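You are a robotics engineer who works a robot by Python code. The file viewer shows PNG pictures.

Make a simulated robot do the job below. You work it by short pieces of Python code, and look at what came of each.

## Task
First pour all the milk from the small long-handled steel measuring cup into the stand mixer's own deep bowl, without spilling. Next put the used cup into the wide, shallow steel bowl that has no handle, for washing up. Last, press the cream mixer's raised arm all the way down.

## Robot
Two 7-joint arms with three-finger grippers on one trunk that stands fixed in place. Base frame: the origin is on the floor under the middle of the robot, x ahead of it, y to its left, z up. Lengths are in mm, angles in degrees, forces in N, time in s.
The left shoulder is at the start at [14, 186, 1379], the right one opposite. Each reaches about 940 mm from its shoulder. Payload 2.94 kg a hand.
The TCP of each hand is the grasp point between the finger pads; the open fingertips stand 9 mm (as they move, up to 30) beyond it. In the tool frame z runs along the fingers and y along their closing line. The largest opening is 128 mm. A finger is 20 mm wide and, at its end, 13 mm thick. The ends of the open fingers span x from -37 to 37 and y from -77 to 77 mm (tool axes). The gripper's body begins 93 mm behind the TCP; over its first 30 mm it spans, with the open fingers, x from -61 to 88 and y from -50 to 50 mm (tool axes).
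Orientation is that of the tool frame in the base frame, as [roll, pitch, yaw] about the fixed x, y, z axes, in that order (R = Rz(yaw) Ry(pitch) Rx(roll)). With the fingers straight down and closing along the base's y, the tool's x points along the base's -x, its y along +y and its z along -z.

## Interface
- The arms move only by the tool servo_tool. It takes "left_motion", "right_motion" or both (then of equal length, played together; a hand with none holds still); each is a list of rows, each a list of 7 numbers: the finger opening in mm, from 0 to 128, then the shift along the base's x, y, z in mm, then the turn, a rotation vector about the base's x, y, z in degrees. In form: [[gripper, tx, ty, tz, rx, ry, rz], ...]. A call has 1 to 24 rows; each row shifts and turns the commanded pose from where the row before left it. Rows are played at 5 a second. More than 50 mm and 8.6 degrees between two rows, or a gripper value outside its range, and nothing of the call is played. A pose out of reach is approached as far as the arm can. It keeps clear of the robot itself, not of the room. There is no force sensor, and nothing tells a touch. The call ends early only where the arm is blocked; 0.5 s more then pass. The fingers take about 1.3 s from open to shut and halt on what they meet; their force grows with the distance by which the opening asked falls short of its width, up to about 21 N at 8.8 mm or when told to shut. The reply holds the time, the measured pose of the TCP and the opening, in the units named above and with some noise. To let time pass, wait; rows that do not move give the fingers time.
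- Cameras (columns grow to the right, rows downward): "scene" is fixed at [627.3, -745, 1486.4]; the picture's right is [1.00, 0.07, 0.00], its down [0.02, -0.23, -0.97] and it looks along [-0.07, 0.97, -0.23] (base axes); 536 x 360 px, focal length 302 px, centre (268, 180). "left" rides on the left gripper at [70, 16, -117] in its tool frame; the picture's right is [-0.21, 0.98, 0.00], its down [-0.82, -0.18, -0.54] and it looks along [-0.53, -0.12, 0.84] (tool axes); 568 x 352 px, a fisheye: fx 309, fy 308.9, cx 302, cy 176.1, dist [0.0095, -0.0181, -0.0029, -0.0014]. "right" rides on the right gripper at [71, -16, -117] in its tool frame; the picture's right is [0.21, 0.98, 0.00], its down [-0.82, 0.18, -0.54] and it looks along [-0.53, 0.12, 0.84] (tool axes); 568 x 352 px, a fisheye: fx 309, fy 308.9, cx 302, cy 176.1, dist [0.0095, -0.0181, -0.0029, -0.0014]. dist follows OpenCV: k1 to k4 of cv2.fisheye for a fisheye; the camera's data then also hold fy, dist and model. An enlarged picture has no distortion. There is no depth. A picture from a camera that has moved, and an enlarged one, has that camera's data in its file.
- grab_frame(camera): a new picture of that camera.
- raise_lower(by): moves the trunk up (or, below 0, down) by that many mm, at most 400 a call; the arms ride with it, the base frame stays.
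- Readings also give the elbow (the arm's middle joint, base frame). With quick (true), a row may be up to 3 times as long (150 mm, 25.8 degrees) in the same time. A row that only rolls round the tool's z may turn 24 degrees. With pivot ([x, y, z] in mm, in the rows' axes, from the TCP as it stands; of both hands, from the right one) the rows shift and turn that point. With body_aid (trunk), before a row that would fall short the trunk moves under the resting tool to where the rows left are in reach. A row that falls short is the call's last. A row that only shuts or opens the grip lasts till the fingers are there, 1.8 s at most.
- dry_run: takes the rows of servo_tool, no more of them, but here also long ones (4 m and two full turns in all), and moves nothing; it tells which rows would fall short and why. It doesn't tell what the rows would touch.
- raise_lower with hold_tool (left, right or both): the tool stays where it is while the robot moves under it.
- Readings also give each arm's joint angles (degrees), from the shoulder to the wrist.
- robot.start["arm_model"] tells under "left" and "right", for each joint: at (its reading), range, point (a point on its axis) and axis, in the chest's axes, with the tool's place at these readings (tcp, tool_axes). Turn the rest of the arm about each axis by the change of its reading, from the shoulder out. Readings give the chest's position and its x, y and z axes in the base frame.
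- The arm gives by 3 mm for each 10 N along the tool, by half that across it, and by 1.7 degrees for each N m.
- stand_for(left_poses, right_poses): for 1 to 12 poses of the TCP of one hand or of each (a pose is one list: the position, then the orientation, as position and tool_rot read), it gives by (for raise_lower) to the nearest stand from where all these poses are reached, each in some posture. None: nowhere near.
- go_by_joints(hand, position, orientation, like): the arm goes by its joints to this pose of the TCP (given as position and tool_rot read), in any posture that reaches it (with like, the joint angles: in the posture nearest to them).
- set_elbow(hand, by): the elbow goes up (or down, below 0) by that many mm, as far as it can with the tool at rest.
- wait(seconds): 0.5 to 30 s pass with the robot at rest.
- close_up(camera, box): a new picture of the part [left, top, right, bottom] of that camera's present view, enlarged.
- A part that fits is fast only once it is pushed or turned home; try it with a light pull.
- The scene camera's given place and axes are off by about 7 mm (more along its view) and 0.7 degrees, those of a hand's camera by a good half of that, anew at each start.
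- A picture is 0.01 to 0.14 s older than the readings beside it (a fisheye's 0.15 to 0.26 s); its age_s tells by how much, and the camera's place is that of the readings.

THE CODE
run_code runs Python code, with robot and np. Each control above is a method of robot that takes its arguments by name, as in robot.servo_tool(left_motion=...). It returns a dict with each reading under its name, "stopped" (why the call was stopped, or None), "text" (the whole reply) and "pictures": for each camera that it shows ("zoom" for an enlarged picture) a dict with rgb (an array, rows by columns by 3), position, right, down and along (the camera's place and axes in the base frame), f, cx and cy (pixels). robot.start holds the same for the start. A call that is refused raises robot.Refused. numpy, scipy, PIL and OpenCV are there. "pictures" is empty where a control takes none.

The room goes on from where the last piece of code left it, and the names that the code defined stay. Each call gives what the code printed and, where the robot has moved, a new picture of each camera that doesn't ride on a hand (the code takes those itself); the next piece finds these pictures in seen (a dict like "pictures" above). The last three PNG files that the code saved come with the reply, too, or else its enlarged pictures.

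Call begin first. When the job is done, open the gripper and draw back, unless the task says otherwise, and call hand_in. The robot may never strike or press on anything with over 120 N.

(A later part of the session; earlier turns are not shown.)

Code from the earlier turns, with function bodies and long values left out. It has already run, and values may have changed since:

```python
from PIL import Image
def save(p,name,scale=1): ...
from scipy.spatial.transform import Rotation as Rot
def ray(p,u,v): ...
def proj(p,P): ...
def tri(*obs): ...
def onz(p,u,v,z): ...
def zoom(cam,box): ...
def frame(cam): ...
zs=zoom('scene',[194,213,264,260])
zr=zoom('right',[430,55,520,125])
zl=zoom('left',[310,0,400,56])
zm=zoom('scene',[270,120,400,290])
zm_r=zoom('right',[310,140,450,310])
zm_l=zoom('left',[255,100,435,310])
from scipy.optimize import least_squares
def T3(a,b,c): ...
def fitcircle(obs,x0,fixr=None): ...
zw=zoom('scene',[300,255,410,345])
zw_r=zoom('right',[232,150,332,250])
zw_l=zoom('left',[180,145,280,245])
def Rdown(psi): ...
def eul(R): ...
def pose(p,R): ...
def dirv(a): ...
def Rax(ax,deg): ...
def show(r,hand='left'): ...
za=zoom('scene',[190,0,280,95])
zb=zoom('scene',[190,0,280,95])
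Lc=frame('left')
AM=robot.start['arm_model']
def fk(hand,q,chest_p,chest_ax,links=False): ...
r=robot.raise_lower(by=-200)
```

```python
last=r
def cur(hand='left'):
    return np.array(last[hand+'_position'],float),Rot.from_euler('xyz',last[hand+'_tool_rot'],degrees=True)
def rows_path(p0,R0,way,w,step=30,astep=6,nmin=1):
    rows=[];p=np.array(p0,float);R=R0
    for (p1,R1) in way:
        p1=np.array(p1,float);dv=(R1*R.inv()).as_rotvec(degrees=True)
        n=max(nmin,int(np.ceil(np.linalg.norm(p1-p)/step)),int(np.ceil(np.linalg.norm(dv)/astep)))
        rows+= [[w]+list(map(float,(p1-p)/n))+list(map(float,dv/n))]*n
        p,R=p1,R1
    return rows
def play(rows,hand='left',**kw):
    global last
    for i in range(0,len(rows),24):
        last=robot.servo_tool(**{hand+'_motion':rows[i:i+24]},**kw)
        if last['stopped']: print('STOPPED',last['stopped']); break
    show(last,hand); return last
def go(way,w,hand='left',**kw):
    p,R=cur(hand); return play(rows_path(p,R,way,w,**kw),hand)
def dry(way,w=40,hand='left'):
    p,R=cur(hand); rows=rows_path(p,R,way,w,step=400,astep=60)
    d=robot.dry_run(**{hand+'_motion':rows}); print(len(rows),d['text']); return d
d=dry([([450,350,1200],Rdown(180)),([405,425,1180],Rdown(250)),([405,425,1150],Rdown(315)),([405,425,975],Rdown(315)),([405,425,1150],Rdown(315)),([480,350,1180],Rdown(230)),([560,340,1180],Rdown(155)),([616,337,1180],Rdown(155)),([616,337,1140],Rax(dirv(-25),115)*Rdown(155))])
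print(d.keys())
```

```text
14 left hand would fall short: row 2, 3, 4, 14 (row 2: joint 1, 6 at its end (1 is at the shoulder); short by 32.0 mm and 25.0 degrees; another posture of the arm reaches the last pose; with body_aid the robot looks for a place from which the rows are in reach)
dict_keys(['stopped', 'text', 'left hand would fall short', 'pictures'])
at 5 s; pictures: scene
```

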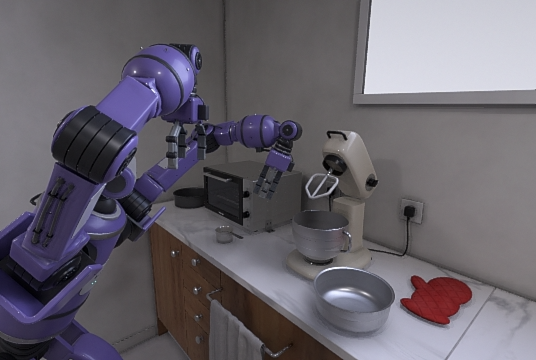

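```python
def chest(by):
    f=-by/200; pit=np.radians(6.8+(32.07-6.8)*f)
    return np.array([-16+80.7*f,-0.6,1341.5+by]),[[np.cos(pit),0,-np.sin(pit)],[0,1,0],[np.sin(pit),0,np.cos(pit)]]
def ik(hand,P,R,cp,ca,q0,wreg=0.01,qref=None):
    lo,hi=np.array(AM[hand]['range']).T
    qref=np.array(q0) if qref is None else np.array(qref)
    def res(q):
        p,Rm=fk(hand,q,cp,ca)
        return np.r_[p-P,4*Rot.from_matrix(Rm@R.as_matrix().T).as_rotvec(degrees=True),wreg*(q-qref)]
    s=least_squares(res,np.clip(q0,lo+.01,hi-.01),bounds=(lo,hi),max_nfev=60)
    return s.x,np.linalg.norm(s.fun[:6])
def sols(hand,P,R,cp,ca,n=16,seed=0):
    rng=np.random.default_rng(seed);lo,hi=np.array(AM[hand]['range']).T;out=[]
    for i in range(n):
        q,e=ik(hand,np.array(P,float),R,cp,ca,lo+(hi-lo)*rng.uniform(.1,.9,7))
        if e<1.5:
            out.append((fk(hand,q,cp,ca,True)[2][3],q,min((q-lo).min(),(hi-q).min())))
    out.sort(key=lambda a:-a[0][2])
    for e,q,m in out: print('   elbow',e.round(),'q',q.round(),'margin',round(m))
import time
t0=time.time()
for by in (0,-100,-200):
    cp,ca=chest(by)
    for nme,(P,R) in dict(pick=([405,425,975],Rdown(-45)),p0=([616,337,1180],Rax(dirv(-25),10)*Rdown(155)),p1=([616,337,1140],Rax(dirv(-25),110)*Rdown(155))).items():
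        print(by,nme); sols('left',P,R,cp,ca,n=10)
print(time.time()-t0)
```

```text
0 pick
   elbow [ 203.  490. 1475.] q [ 112.   83. -147.  106.  -76.   37.  -19.] margin 0
   elbow [ 388.  128. 1372.] q [104.   7. 136. 107. -86. -62.  42.] margin 11
   elbow [ 120.  547. 1345.] q [ 41.  90. -55. 107. -95.  67. -16.] margin 37
   elbow [ 370.   95. 1274.] q [  90.   -4.  117.  107.  106.   81. -134.] margin 19
   elbow [  95.  546. 1270.] q [  21.   79.  -25.  106. -103.   81.  -18.] margin 34
   elbow [  93.  544. 1258.] q [ 19.  77. -22. 106.  76. -84. 161.] margin 11
   elbow [  85.  532. 1214.] q [  16.   70.  -12.  106. -110.   92.  -21.] margin 23
   elbow [  92.  452. 1090.] q [  15.   45.   10.  106. -133.  115.  -36.] margin 0
0 p0
   elbow [ 297.  341. 1559.] q [ 129.   55. -147.   77.  -47.   58.  172.] margin 0
   elbow [ 351.   86. 1499.] q [ 125.    6.  139.   77. -123.  -63.  -69.] margin 8
   elbow [ 368.   57. 1370.] q [105.  -6. 101.  78. -91. -88. -77.] margin 17
   elbow [ 310.  413. 1282.] q [  67.   53.  -28.   77.   58. -115.   -3.] margin 0
0 p1
   elbow [ 322.  -14. 1286.] q [  99.  -20.  147.   79.  -67.   66. -107.] margin 0
   elbow [ 260.  341. 1110.] q [  45.   33.  -48.   79.  -59. -108.   -1.] margin 7
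   elbow [ 229.  303. 1064.] q [ 38.  24. -31.  79. -75. -97.  -6.] margin 18
   elbow [ 196.   47. 1060.] q [  41.  -23.   39.   79.   33.   48. -167.] margin 0
   elbow [ 191.   67. 1048.] q [  38.  -20.   32.   79.   41.   51. -172.] margin 0
   elbow [ 186.  145. 1022.] q [  32.   -6.   10.   78. -115.  -64.   -3.] margin 17
   elbow [ 187.  154. 1021.] q [  32.   -4.    8.   78. -113.  -65.   -4.] margin 19
   elbow [ 187.  155. 1021.] q [  32.   -4.    7.   78. -112.  -66.   -4.] margin 19
-100 pick
   elbow [ 135.  513. 1395.] q [ -2. 120.  -3. 115. 108. -56. 159.] margin 13
   elbow [ 117.  540. 1346.] q [ 89. 110. -87. 119. -83.  66. -17.] margin 25
   elbow [ 117.  540. 1345.] q [ 48. 110. -46. 118. -81.  66. -18.] margin 26
   elbow [ 108.  549. 1313.] q [  6. 105.   1. 116. -83.  72. -17.] margin 28
   elbow [  96.  560. 1232.] q [ 10.  91.   7. 116. -92.  87. -16.] margin 28
   elbow [ 419.   88. 1204.] q [ 107.    0.  106.  119.   97.   92. -143.] margin 23
   elbow [ 111.  523. 1080.] q [  20.   65.   17.  117. -108.  115.  -21.] margin 0
-100 p0
   elbow [ 346.   86. 1481.] q [ 152.   13.  139.   84. -136.  -66.  -68.] margin 8
   elbow [ 397.   41. 1332.] q [ 127.   -2.   99.   84. -101.  -93.  -83.] margin 21
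   elbow [ 328.  449. 1279.] q [  93.   71.  -43.   84.   80. -115.    5.] margin 0
   elbow [ 418.   74. 1239.] q [ 110.   -0.   72.   84.  -82. -112.  -83.] margin 3
-100 p1
   elbow [ 331.  -68. 1250.] q [ 126.  -23.  147.  100.  -71.   55. -102.] margin 0
   elbow [269. 341. 973.] q [ 48.  33. -26. 100. -72. -99. -24.] margin 16
   elbow [216.  70. 930.] q [  48.  -16.   23.  100. -119.  -47.  -19.] margin 7
   elbow [217. 119. 915.] q [  44.   -8.   14.  100. -108.  -55.  -24.] margin 15
   elbow [217. 127. 913.] q [  44.   -6.   12.  100. -107.  -57.  -24.] margin 17
-200 pick
   elbow [  93.  517. 1301.] q [ 82. 128. -58. 124. -68.  73. -23.] margin 19
   elbow [ 461.   92. 1214.] q [ 135.    9.  101.  125.   80.   89. -150.] margin 19
   elbow [  94.  556. 1204.] q [-33.  95.  70. 119. 101. -91. 163.] margin 9
   elbow [  95.  557. 1196.] q [-29.  95.  67. 119. -79.  92. -17.] margin 23
   elbow [ 104.  562. 1149.] q [  -6.   91.   51.  120.   98. -100.  165.] margin 7
   elbow [ 129.  556. 1070.] q [ 17.  81.  39. 121. -88. 115. -14.] margin 0
   elbow [ 129.  556. 1070.] q [ 17.  81.  39. 121. -88. 115. -14.] margin 0
   elbow [ 129.  556. 1070.] q [ 17.  81.  39. 121. -88. 115. -14.] margin 0
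-200 p0
   elbow [ 354.   68. 1406.] q [ 170.   11.  125.   84. -136.  -78.  -72.] margin 0
   elbow [ 334.  453. 1272.] q [ 133.   82.  -70.   84.   95. -115.    6.] margin 0
   elbow [ 334.  453. 1272.] q [ 133.   82.  -70.   84.   95. -115.    6.] margin 0
   elbow [ 334.  453. 1272.] q [ 133.   82.  -70.   84.   95. -115.    6.] margin 0
   elbow [ 438.   52. 1251.] q [ 141.    4.   81.   84. -102. -108.  -88.] margin 7
-200 p1
   elbow [ 335.  -95. 1221.] q [153. -22. 147. 116. -80.  50. -99.] margin 0
   elbow [329. 357. 893.] q [  63.   40.  -19.  115.  -69. -102.  -41.] margin 13
   elbow [275.   3. 870.] q [  71.  -23.   34.  116. -114.  -33.  -39.] margin 0
   elbow [277.  59. 839.] q [  65.  -14.   23.  115. -103.  -44.  -45.] margin 9
   elbow [280.  97. 826.] q [ 63.  -7.  17. 115. -98. -51. -47.] margin 16
   elbow [281. 105. 823.] q [ 62.  -6.  16. 115. -97. -53. -47.] margin 17
19.520453691482544
at 5 s; pictures: none, as the robot has not moved
```

```python
play([[128,0,0,0,0,0,0]]); robot.wait(seconds=0.5)
L1=frame('left'); save(L1,'a.png',2)
R1=frame('right'); save(R1,'b.png',2)
print(proj(L1,[[738,280,1105],[701,241,1195]]))
```

```text
t 6.0 stop None pos [544.6, 328.4, 1190.5] rot [-179.9, -22.6, -180.0] w 127.4 q [168.6, 75.3, -131.3, 73.0, 133.3, -115.1, 20.0] elb [311.1, 408.2, 1369.6]
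[[301.1 364.1]
 [226.3 412.7]]
at 7 s; pictures: scene, a.png, b.png
```

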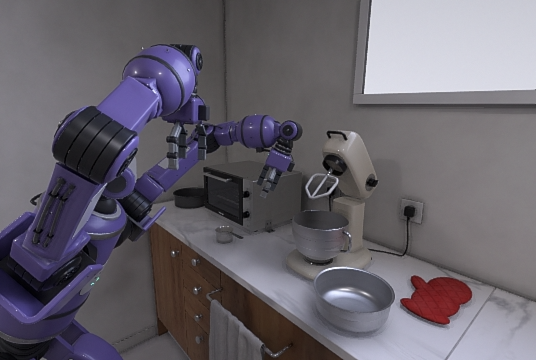

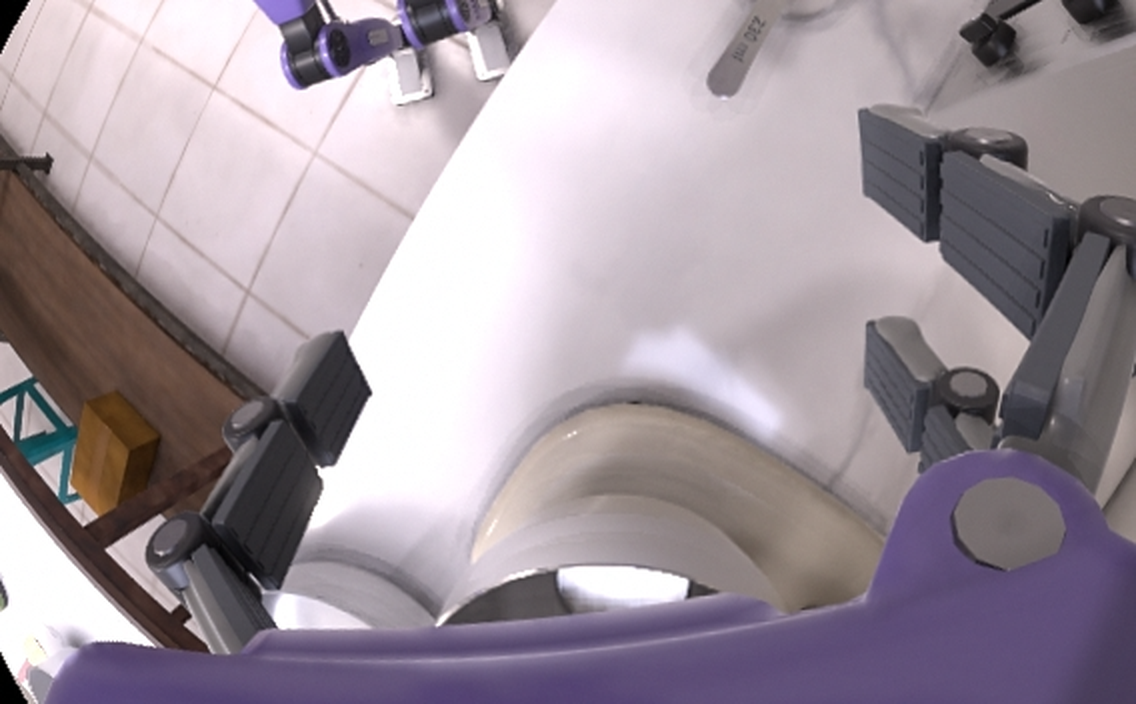

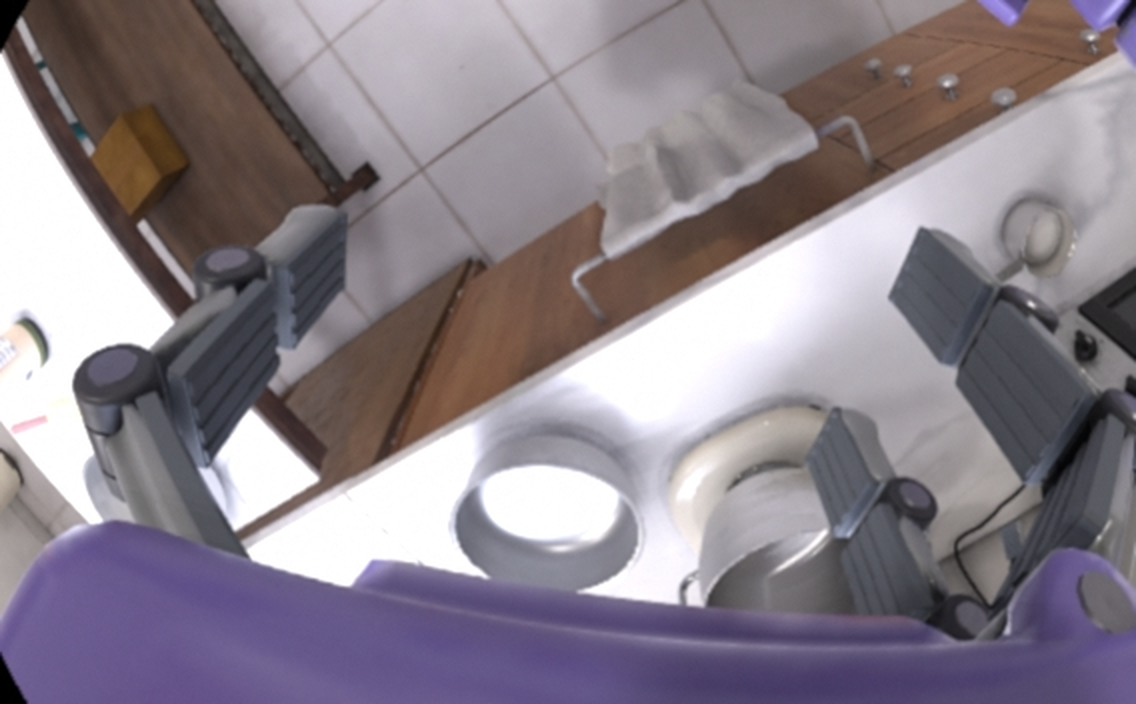

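```python
zl2=zoom('left',[335,0,425,56]); save(zl2,'a.png',1.5)
zl2f=zoom('left',[290,175,350,230]); save(zl2f,'b.png',1.5)
last=robot.raise_lower(by=200); print(last['text'])
```

```text
time: 9.6
left_position: [546.9, 329.3, 1387.4]
left_tool_rot: [-179.8, -23.0, 180.0]
left_width: 127.4
left_joint angles: [129.0, 52.0, -136.6, 43.2, 144.2, -115.5, 1.2]
left_elbow: [304.2, 318.5, 1566.7]
right_position: [364.3, -8.8, 1556.1]
right_tool_rot: [179.6, -3.4, -180.0]
right_width: 128.1
right_joint angles: [139.2, 51.1, -75.6, 79.8, -42.3, 114.8, -108.1]
right_elbow: [257.1, -283.4, 1636.5]
trunk travel left (down, up): [-547.0, 0.0]
chest position: [-16.1, 0.6, 1341.9]
chest axes: [[0.9933, 0.0, -0.1158], [0.0, 1.0, -0.0003], [0.1158, 0.0003, 0.9933]]
at 10 s; pictures: scene, a.png, b.png
```

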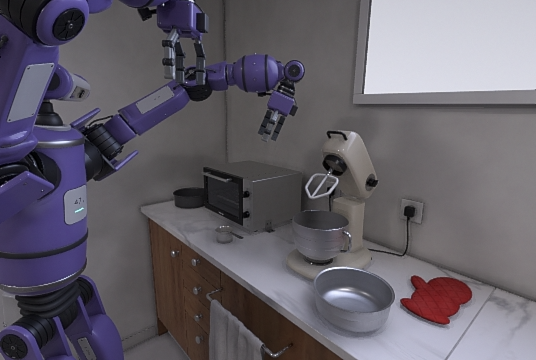

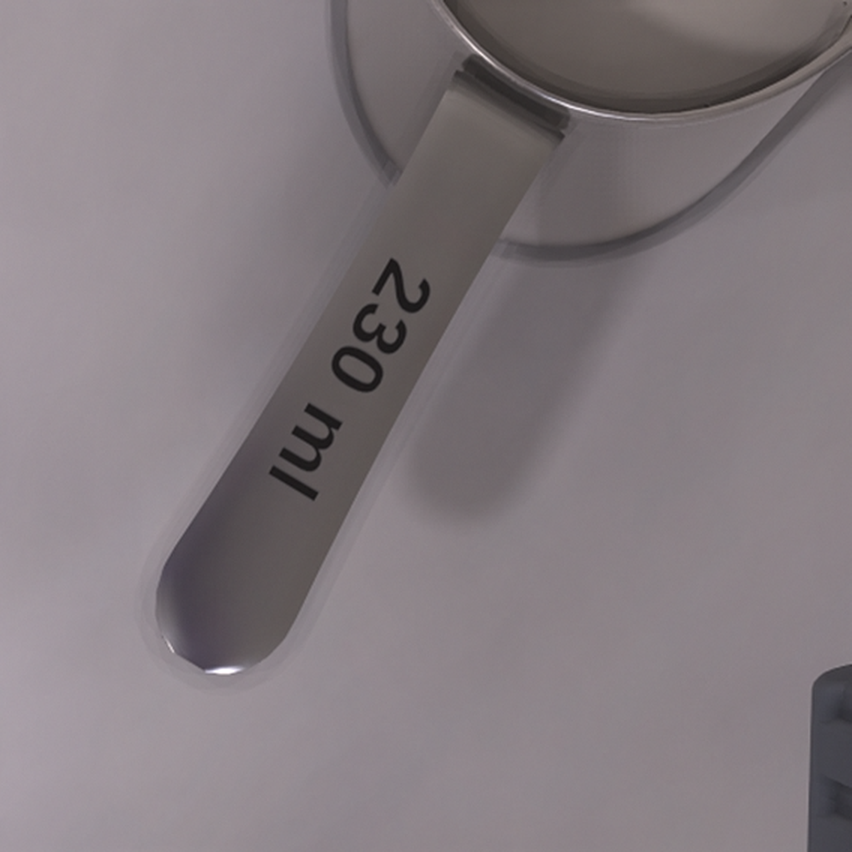

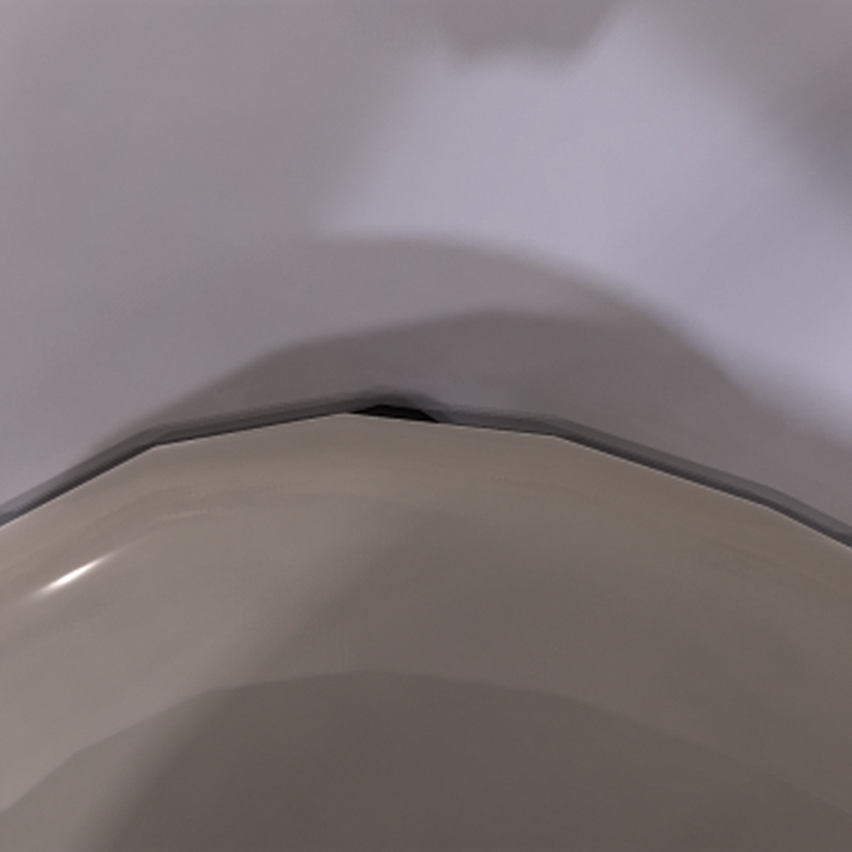

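```python
def Rg(psi,lam=10,alpha=0): return Rax(dirv(psi),alpha)*Rax(dirv(psi+90),lam)*Rdown(psi)
def ST(s,t,z): return np.array([(s+t)/2**.5,(t-s)/2**.5,z])
def st(P): return np.array([(P[0]-P[1])/2**.5,(P[0]+P[1])/2**.5,P[2]])
survey=([520,250,1200],Rg(180,30))
way=[survey,([440,380,1180],Rg(250,10)),([405,425,1120],Rg(315)),([405,425,975],Rg(315)),([405,425,1190],Rg(315)),(ST(150,550,1190),Rg(260)),(ST(324,530,1190),Rg(225)),(ST(324,582,1190),Rg(225)),(ST(315,582,1145),Rg(225,10,55)),(ST(310,582,1135),Rg(225,10,115))]
d=dry(way)
```

```text
13 every row is in reach
at 10 s; pictures: scene
```

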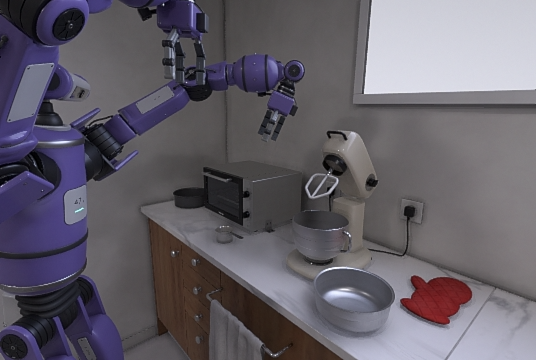

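```python
go([([520,270,1330],Rg(180,10)),survey],128); last=robot.wait(seconds=0.5); show(last)
L2=frame('left'); save(L2,'a.png',2)
print(proj(L2,[[738,280,1105],[701,241,1195]]))
```

```text
t 12.3 stop None pos [517.4, 248.4, 1200.9] rot [180.0, 30.7, -179.7] w 127.4 q [129.3, 85.5, -124.5, 125.4, 76.6, -51.1, 69.0] elb [180.6, 475.2, 1533.3]
t 12.8 stop None pos [517.4, 248.3, 1200.7] rot [-180.0, 30.5, -179.6] w 127.4 q [129.3, 85.4, -124.4, 125.3, 76.7, -51.0, 68.9] elb [180.3, 477.4, 1532.2]
[[350.8 178.7]
 [326.3 249. ]]
at 13 s; pictures: scene, a.png
```

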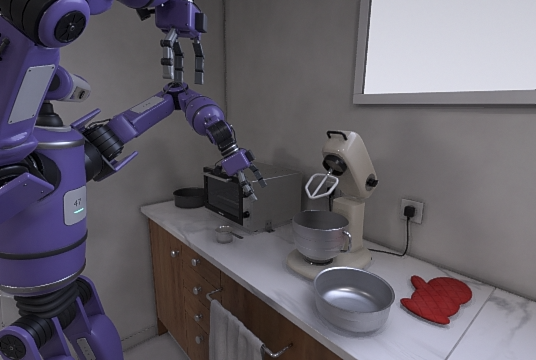

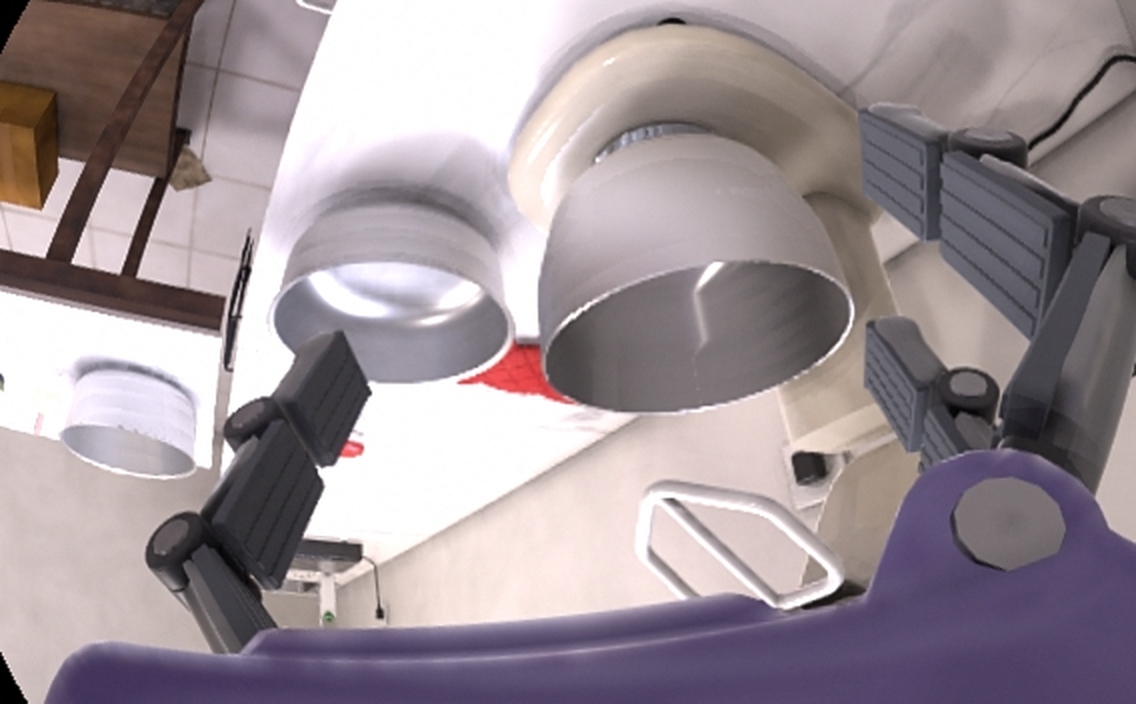

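```python
z2b=zoom('left',[262,100,440,278]); save(z2b,'a.png',2)
z2t=zoom('left',[310,220,430,320]); save(z2t,'b.png',1.5)
z2w=zoom('left',[128,90,268,210]); save(z2w,'c.png',1.5)
```

```text
at 13 s; pictures: a.png, b.png, c.png
```

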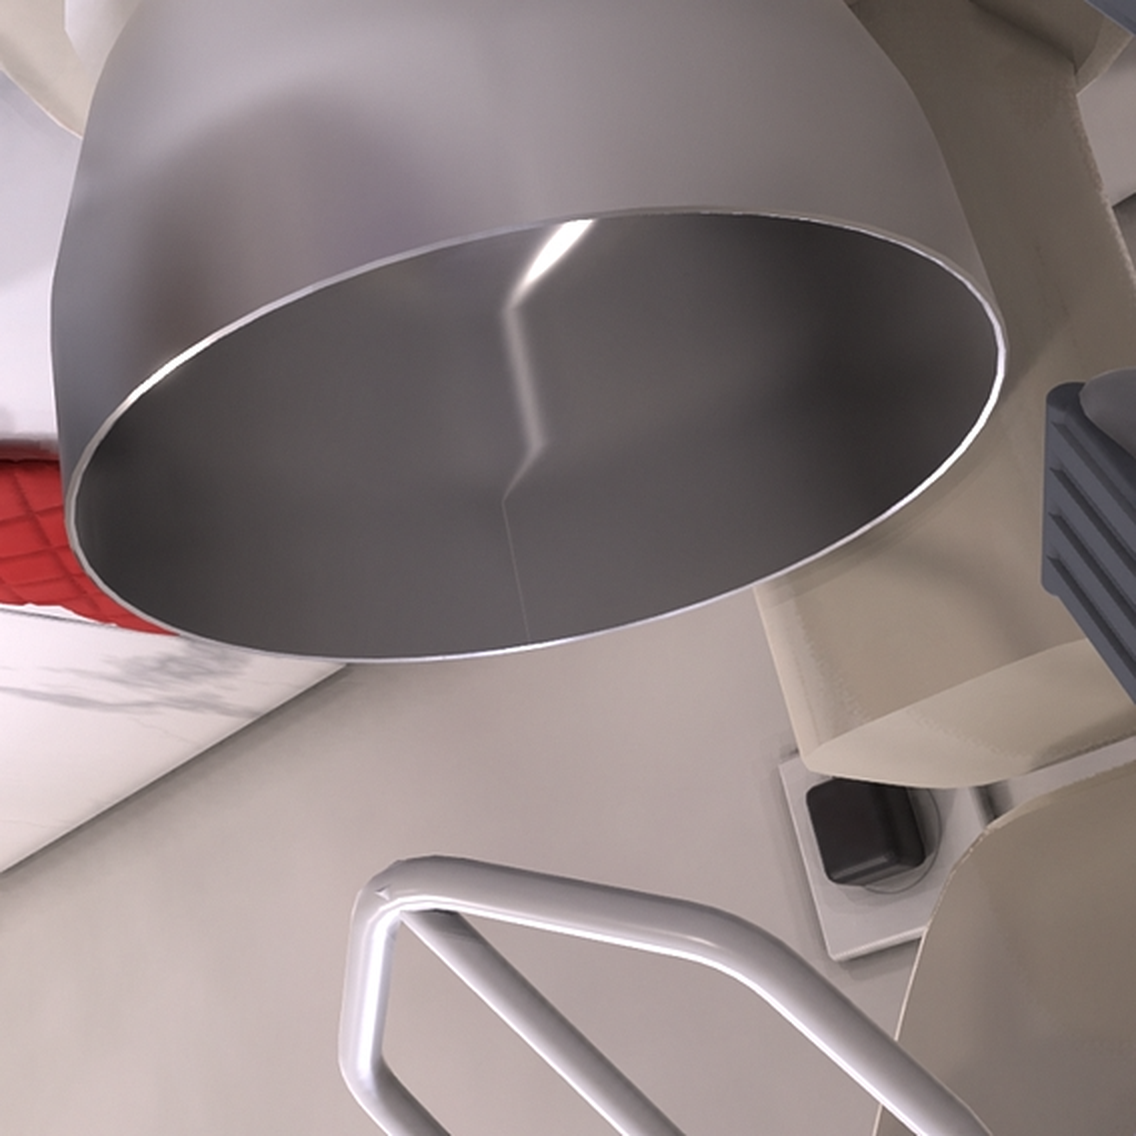

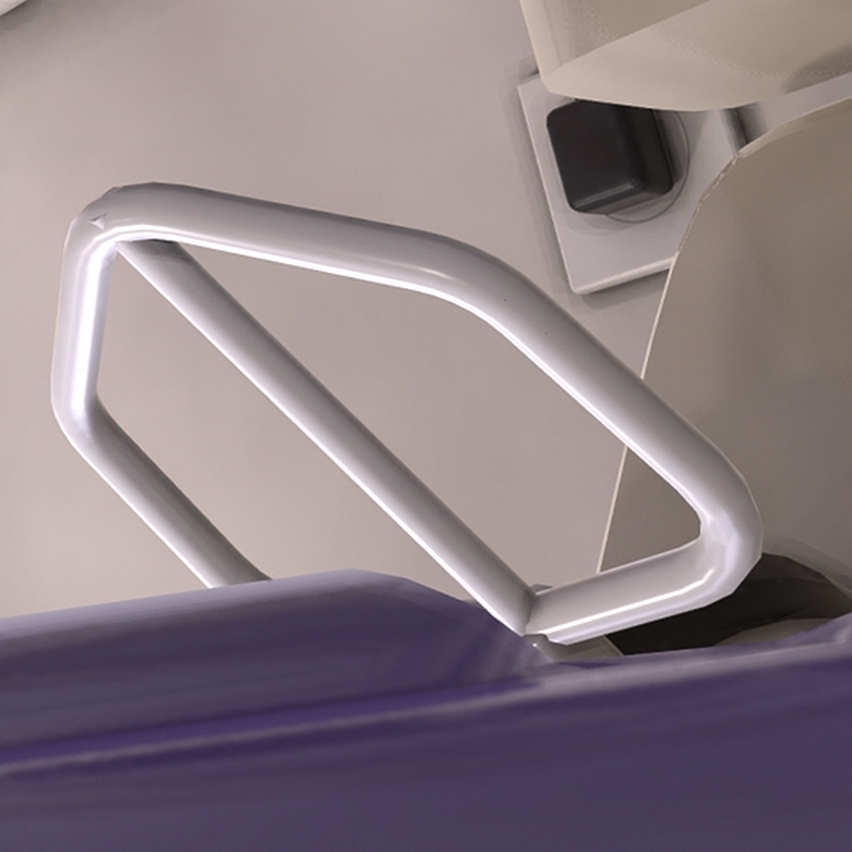

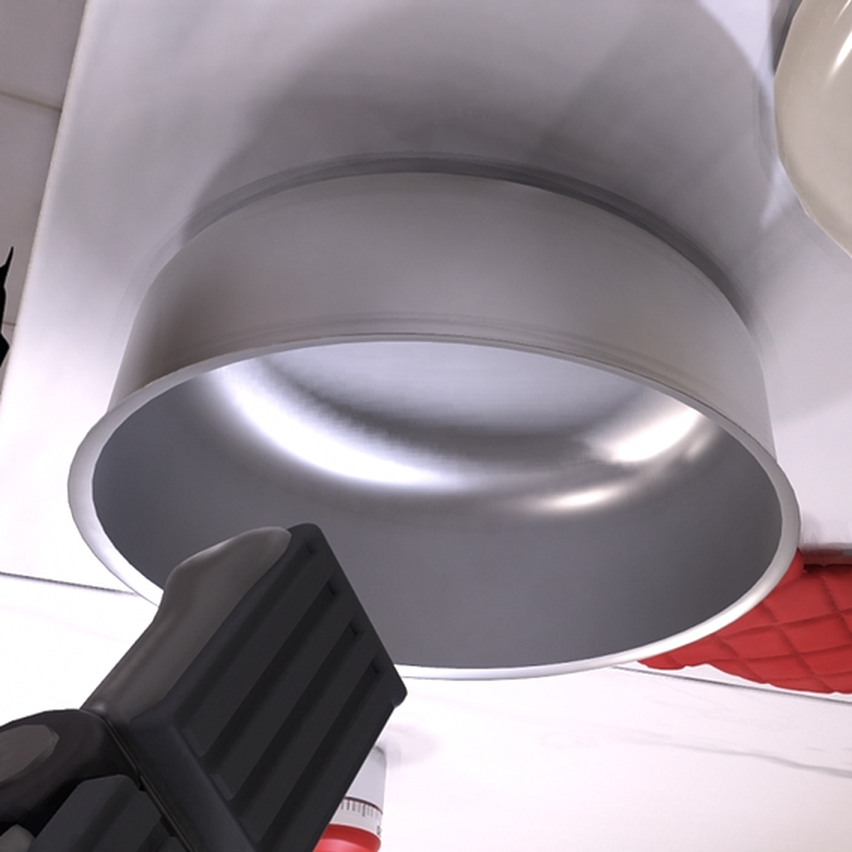

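```python
go([([440,380,1180],Rg(250,10)),([410,420,1120],Rg(315))],128); last=robot.wait(seconds=0.5); show(last)
L3=frame('left'); save(L3,'a.png',2)
```

```text
t 18.0 stop None pos [408.3, 420.5, 1120.6] rot [-179.9, 9.9, -45.1] w 127.4 q [117.7, 93.7, -125.0, 109.3, 102.1, -75.0, 164.2] elb [149.5, 508.9, 1485.8]
t 18.5 stop None pos [408.3, 420.3, 1120.6] rot [-180.0, 9.9, -45.3] w 127.4 q [117.7, 93.6, -125.0, 109.3, 102.0, -75.0, 164.1] elb [149.5, 508.9, 1485.8]
at 18 s; pictures: scene, a.png
```

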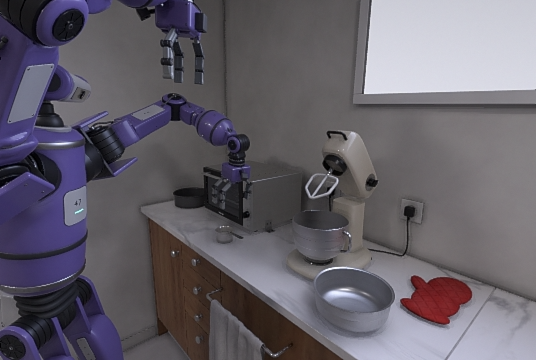

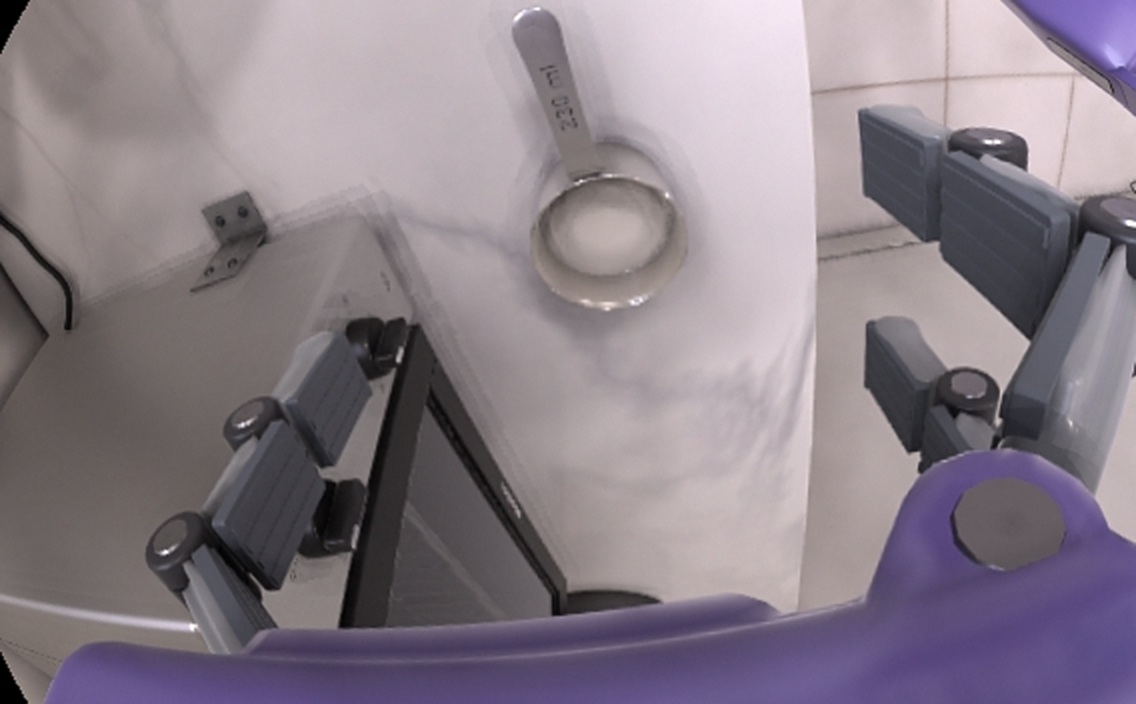

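```python
z3=zoom('left',[215,0,380,165]); save(z3,'a.png',2)
z3b=zoom('left',[80,80,160,160]); save(z3b,'b.png',1.5)
zs3=zoom('scene',[194,150,294,260]); save(zs3,'c.png',2)
print(last['left_position'],last['left_tool_rot'])
```

```text
[408.3, 420.3, 1120.6] [-180.0, 9.9, -45.3]
at 18 s; pictures: a.png, b.png, c.png
```

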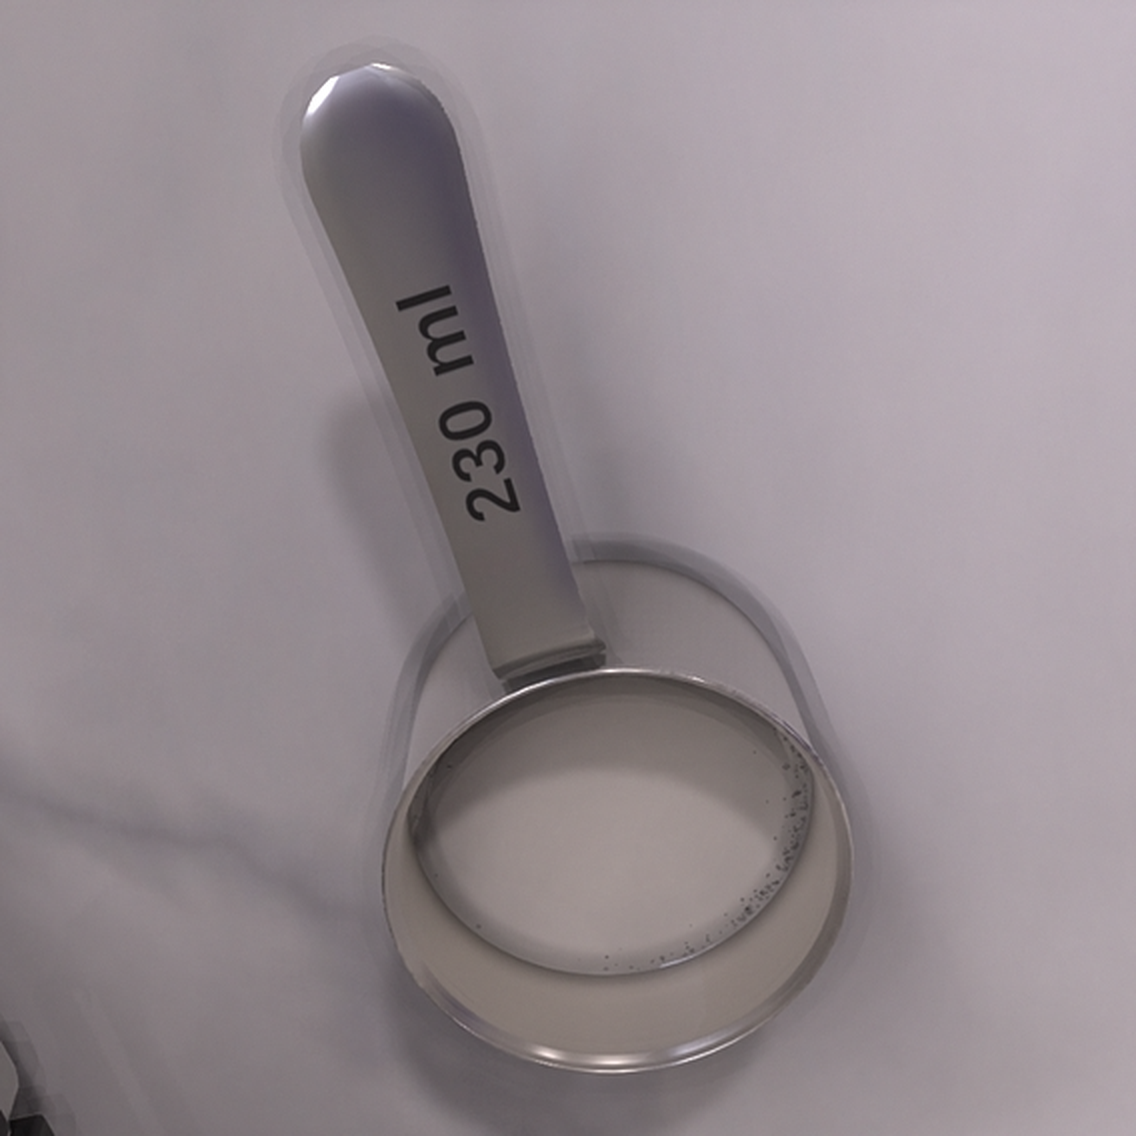

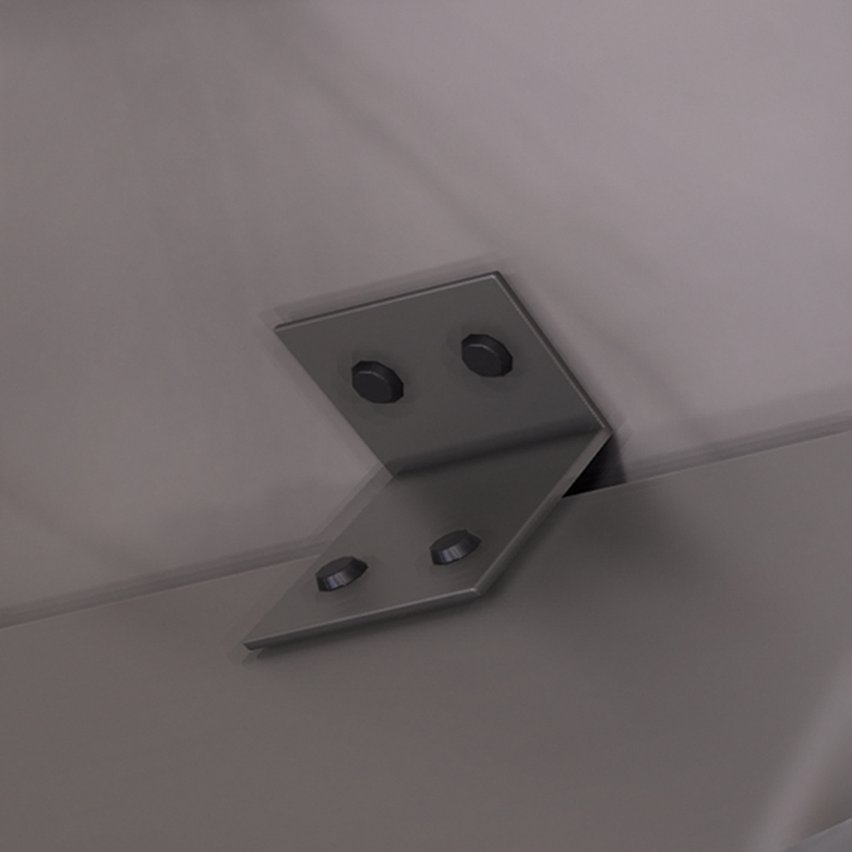

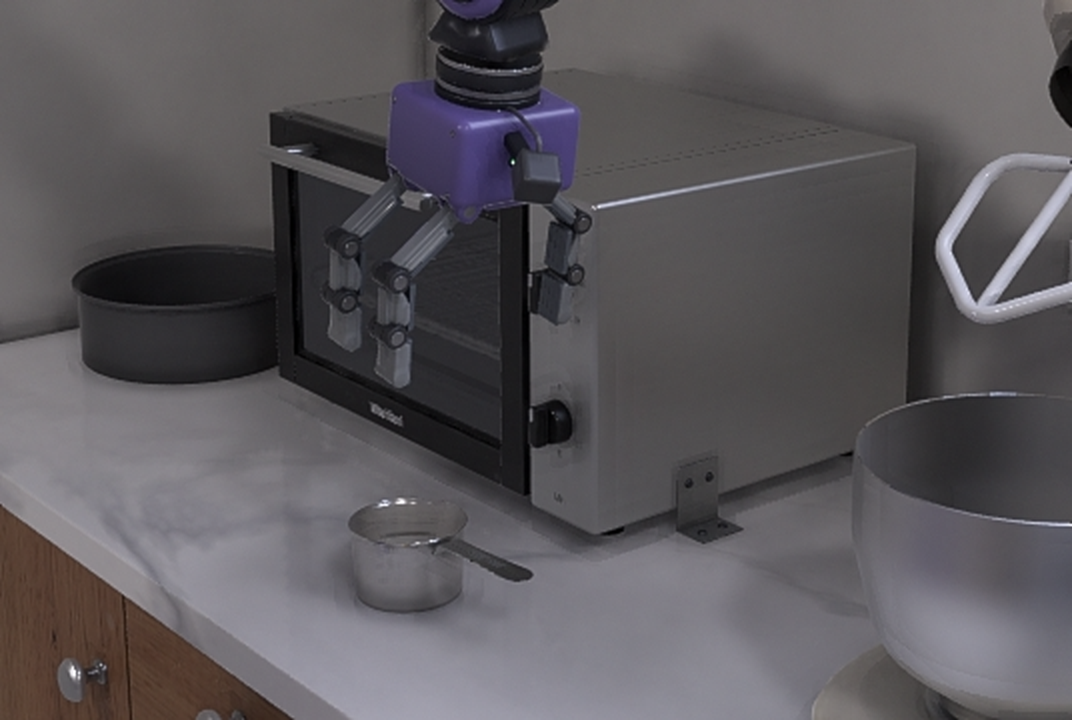

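```python
def E(*a): return Rot.from_euler('xyz',a,degrees=True).as_matrix()
TL0=E(179.9,0,179.9);TR0=E(180,0,179.9);TL1=E(-179.9,-22.6,-180);TL2=E(-180,30.5,-179.6);TL3=E(-180,9.9,-45.3);I3=np.eye(3)
V=dict(zs=(zs,2,'s',I3),zr=(zr,2,'r',TR0),zl=(zl,2,'l',TL0),zm=(zm,2.5,'s',I3),zm_r=(zm_r,2,'r',TR0),zm_l=(zm_l,2,'l',TL0),
 zw=(zw,2,'s',I3),zw_r=(zw_r,1.5,'r',TR0),zw_l=(zw_l,1.5,'l',TL0),zl2=(zl2,1.5,'l',TL1),zl2f=(zl2f,1.5,'l',TL1),
 z2b=(z2b,2,'l',TL2),z2t=(z2t,1.5,'l',TL2),z2w=(z2w,1.5,'l',TL2),z3=(z3,2,'l',TL3),z3b=(z3b,1.5,'l',TL3),zs3=(zs3,2,'s',I3),L2=(L2,2,'l',TL2))
PTS=dict(
 ltop=[('z3',398,306),('zl2',316,497),('zl',345,615),('zr',244,807)],
 lbase=[('z3',451,290),('zl2',271,470),('zl',311,597),('zr',233,786)],
 two=[('z3',520,510),('zl2',392,260),('zl',403,434),('zr',333,731)],
 tip=[('z3',366,64),('zl2',190,665),('zl',256,742),('zr',156,841),('zs',748,388)],
 btip=[('zm',548,409),('zm_r',492,590),('zm_l',264,508),('z2t',108,220)],
 bjun=[('zm',630,288),('zm_r',622,857),('zm_l',432,697),('z2t',545,622)],
 bll=[('zm',518,360),('zm_r',657,622),('zm_l',385,485),('z2t',468,272)],
 brl=[('zm',637,390),('zm_r',420,720),('zm_l',256,640),('z2t',78,420)],
 foot=[('zm_r',558,98),('zm_l',363,69),('zl2f',395,410),('L2',672,20)],
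 sc1=[('z3b',450,545),('zs3',688,484)],sc2=[('z3b',335,570),('zs3',709,477)],
 sc3=[('z3b',483,358),('zs3',702,532)],sc4=[('z3b',372,385),('zs3',722,526)],
)
CIR=dict(
 cup=([345,485,960,40],[('z3',[(383,875),(425,762),(520,690),(620,668),(720,688),(810,755),(853,865),(830,962),(740,1044),(615,1073),(490,1048),(408,970)]),
   ('zs',[(328,262),(380,215),(465,200),(560,215),(605,250),(560,297),(450,317),(370,303)]),
   ('zr',[(419,655),(450,566),(520,500),(610,468),(680,497),(708,565),(675,653),(600,720),(520,743),(450,722)]),
   ('zl',[(399,100),(420,225),(500,310),(590,334),(700,300),(790,210),(836,50)]),
   ('zl2',[(436,5),(490,62),(570,108),(660,122),(760,103),(840,55)])]),
 mix=([738,280,1105,97],[('zm',[(447,520),(500,482),(570,476),(660,488),(742,540),(700,573),(610,582),(520,569)]),
  ('zm_r',[(280,530),(320,428),(400,370),(530,337),(640,360),(715,415),(330,630),(410,672),(600,655)]),
  ('zm_l',[(162,430),(200,330),(280,275),(370,260),(480,288),(555,360),(575,430),(530,532),(440,587),(360,598),(210,542)]),
  ('z2b',[(70,510),(140,390),(300,292),(500,231),(690,210),(900,240),(1003,345),(930,480),(750,587),(540,645),(370,661),(180,634)])]),
 wide=([808,28,1000,110],[('zw',[(203,220),(260,128),(440,94),(640,135),(800,230),(857,330),(800,420),(620,460),(400,425),(260,335)]),
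  ('zw_r',[(97,420),(150,285),(280,205),(410,182),(600,228),(745,440),(690,585),(450,690),(230,632)]),
  ('zw_l',[(113,405),(165,278),(280,208),(400,194),(600,255),(743,480),(690,605),(470,690),(240,622)]),
  ('z2w',[(68,490),(110,408),(250,350),(410,333),(600,360),(740,425),(801,525),(740,615),(620,665),(480,679),(130,587)])]))
def corr(p,cam,T,cal):
    c=cal[cam];q=dict(p);dR=Rot.from_rotvec(T@np.radians(c[3:])).as_matrix()
    q['position']=np.array(p['position'])+T@c[:3]
    for k in('right','down','along'): q[k]=dR@np.array(p[k])
    return q
def BA(V,PTS,CIR):
    pn=list(PTS);cn=list(CIR)
    x0=np.r_[np.zeros(18),np.concatenate([tri(*[(V[n][0],u/V[n][1],v/V[n][1]) for n,u,v in PTS[k]])[0] for k in pn]),np.concatenate([CIR[k][0] for k in cn])]
    def unpack(x):
        cal=dict(l=x[:6],r=x[6:12],s=x[12:18]);P=dict(zip(pn,x[18:18+3*len(pn)].reshape(-1,3)));C=dict(zip(cn,x[18+3*len(pn):].reshape(-1,4)));return cal,P,C
    def res(x,rep=False):
        cal,P,C=unpack(x);W={n:corr(v[0],v[2],v[3],cal) for n,v in V.items()};out=[]
        for k in pn:
            for n,u,v in PTS[k]:
                o,d=ray(W[n],u/V[n][1],v/V[n][1]);e=(P[k]-o)-d*np.dot(P[k]-o,d);out+=list(e/1.0)
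                if rep and np.linalg.norm(e)>1.5: print(k,n,round(np.linalg.norm(e),1))
        for k in cn:
            c=C[k]
            for n,pts in CIR[k][1]:
                es=[]
                for u,v in pts:
                    o,d=ray(W[n],u/V[n][1],v/V[n][1]);Pp=o+d*(c[2]-o[2])/d[2];e=Pp[:2]-c[:2];nn=e/np.linalg.norm(e)
                    m=np.cross([-nn[1],nn[0],0],d);m/=np.linalg.norm(m);es.append(np.dot(np.r_[c[:2]+nn*c[3],c[2]]-o,m))
                out+=[e/1.5 for e in es]
                if rep: print(k,n,round(np.abs(es).max(),1))
        for cam,sp,sr in(('l',2.5,.25),('r',2.5,.25),('s',5,.45)): out+=list(cal[cam][:3]/sp)+list(cal[cam][3:]/sr)
        return np.array(out)
    s=least_squares(res,x0);res(s.x,True);return unpack(s.x)
cal,PP,CC=BA(V,PTS,CIR)
np.set_printoptions(precision=2)
print(cal)
for k,v in PP.items(): print(k,v,st(v))
for k,v in CC.items(): print(k,v,st(v))
```

```text
tip z3 1.7
tip zr 1.6
bjun zm 1.6
bjun z2t 2.4
brl zm 1.5
brl z2t 1.9
cup z3 0.8
cup zs 1.5
cup zr 0.7
cup zl 1.1
cup zl2 0.4
mix zm 1.0
mix zm_r 1.3
mix zm_l 1.3
mix z2b 0.5
wide zw 2.2
wide zw_r 1.3
wide zw_l 1.0
wide z2w 1.0
{'l': array([-2.88, -1.18, -0.93, -0.61, -0.11,  0.03]), 'r': array([-3.4 , -0.35,  0.95,  0.39, -0.38, -0.27]), 's': array([-3.83,  0.53, -2.92,  0.33, -0.69, -0.43])}
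ltop [430.93 419.83 964.88] [  7.85 601.58 964.88]
lbase [425.99 414.18 964.03] [  8.35 594.09 964.03]
two [403.04 435.06 963.92] [-22.64 592.63 963.92]
tip [448.52 398.81 964.04] [ 35.15 599.15 964.04]
btip [ 709.24  243.14 1193.46] [ 329.58  673.43 1193.46]
bjun [ 765.26  300.97 1261.2 ] [ 328.3   753.94 1261.2 ]
bll [ 693.44  296.67 1212.98] [ 280.56  700.11 1212.98]
brl [ 762.17  228.04 1214.22] [ 377.68  700.18 1214.22]
foot [634.31 310.08 911.95] [229.26 667.79 911.95]
sc1 [537.1  600.59 951.66] [-44.89 804.47 951.66]
sc2 [551.27 613.86 952.28] [-44.25 823.87 952.28]
sc3 [547.98 590.99 918.57] [-30.42 805.37 918.57]
sc4 [562.01 605.42 917.96] [-30.7  825.5  917.96]
cup [355.8  481.4  964.18  39.77] [-88.81 591.99 964.18]
mix [ 747.1   282.81 1102.68   98.45] [ 328.3   728.26 1102.68]
wide [817.63  29.37 997.57 110.98] [557.38 598.92 997.57]
at 18 s; pictures: none, as the robot has not moved
```

```python
W3=corr(z3,'l',TL3,cal); Cc=CC['cup'][:3]
edgeL=[(301,150),(318,215),(350,295),(385,380),(420,470),(455,565),(492,670)]
edgeR=[(455,130),(472,205),(492,300),(515,385),(540,475),(568,560),(595,640)]
PL=np.array([onz(W3,u/2,v/2,964) for u,v in edgeL]);PR=np.array([onz(W3,u/2,v/2,964) for u,v in edgeR])
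mid=(PL+PR)/2; dd=mid[0]-Cc; psi=np.degrees(np.arctan2(dd[1],dd[0])); dd2=mid[0]-mid[-1];print(psi,np.degrees(np.arctan2(dd2[1],dd2[0])))
h=dirv(psi);k=dirv(psi+90)
for a,b in zip(PL,PR): print(np.round([(a-Cc)@h,(a-Cc)@k,(b-Cc)@h,(b-Cc)@k],1))
milk=[(411,830),(440,900),(520,958),(610,976),(700,958),(780,885),(814,800)]
def resm(z): return [np.linalg.norm(onz(W3,u/2,v/2,z[0])[:2]-Cc[:2])-z[1] for u,v in milk]
s=least_squares(resm,[940,37]);print('milk',s.x,s.fun)
bot=[(600,560),(680,574),(750,625),(795,700),(465,620),(420,690)]
def resb(z): return [np.linalg.norm(onz(W3,u/2,v/2,z[0])[:2]-Cc[:2])-z[1] for u,v in bot]
s=least_squares(resb,[915,36]);print('bottom',s.x,s.fun)
```

```text
-41.81093780766943 -41.8866967813473
[117.8   9.7 114.5  -9.7]
[110.2  10.4 105.8  -9.1]
[100.    9.9  94.1  -8. ]
[88.5  9.2 82.8 -7.7]
[75.6  8.7 70.1 -7.4]
[61.1  8.4 57.  -7.7]
[43.8  8.3 43.9 -8.1]
milk [938.16  36.18] [ 0.02  0.34 -0.27 -0.03  0.53 -0.71  0.12]
bottom [915.78  36.05] [ 0.35 -0.04 -0.83  0.18  0.06  0.27]
at 18 s; pictures: none, as the robot has not moved
```

```python
psi0=-41.8; Rgr=Rg(psi0,10); zt=Rgr.as_matrix()[:,2]
contact=Cc+84*dirv(psi0); contact[2]=964
Pgr=contact-14*zt; print(Pgr)
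d=dry([(Pgr+[0,0,45],Rgr),(Pgr,Rgr),(Pgr+[0,0,200],Rgr)])
play([[50,0,0,0,0,0,0]])
go([(Pgr+[0,0,45],Rgr)],50,step=20); last=robot.wait(seconds=0.5); show(last)
L4=frame('left'); save(L4,'a.png',2)
zs4=zoom('scene',[194,180,274,260]); save(zs4,'b.png',2)
```

```text
[420.24 423.79 977.79]
3 every row is in reach
t 19.8 stop None pos [408.2, 420.2, 1120.7] rot [-180.0, 9.9, -45.3] w 50.5 q [117.7, 93.6, -124.9, 109.4, 102.0, -75.0, 164.1] elb [149.5, 508.9, 1485.8]
t 21.4 stop None pos [423.8, 422.0, 1021.9] rot [179.9, 9.9, -42.0] w 50.5 q [105.2, 84.9, -126.6, 103.5, 100.7, -61.3, 167.7] elb [201.9, 494.1, 1460.6]
t 21.9 stop None pos [422.9, 423.7, 1023.0] rot [179.9, 9.9, -42.0] w 50.5 q [105.2, 85.0, -126.6, 103.4, 100.8, -61.3, 167.5] elb [201.9, 494.1, 1460.6]
at 22 s; pictures: scene, a.png, b.png
```

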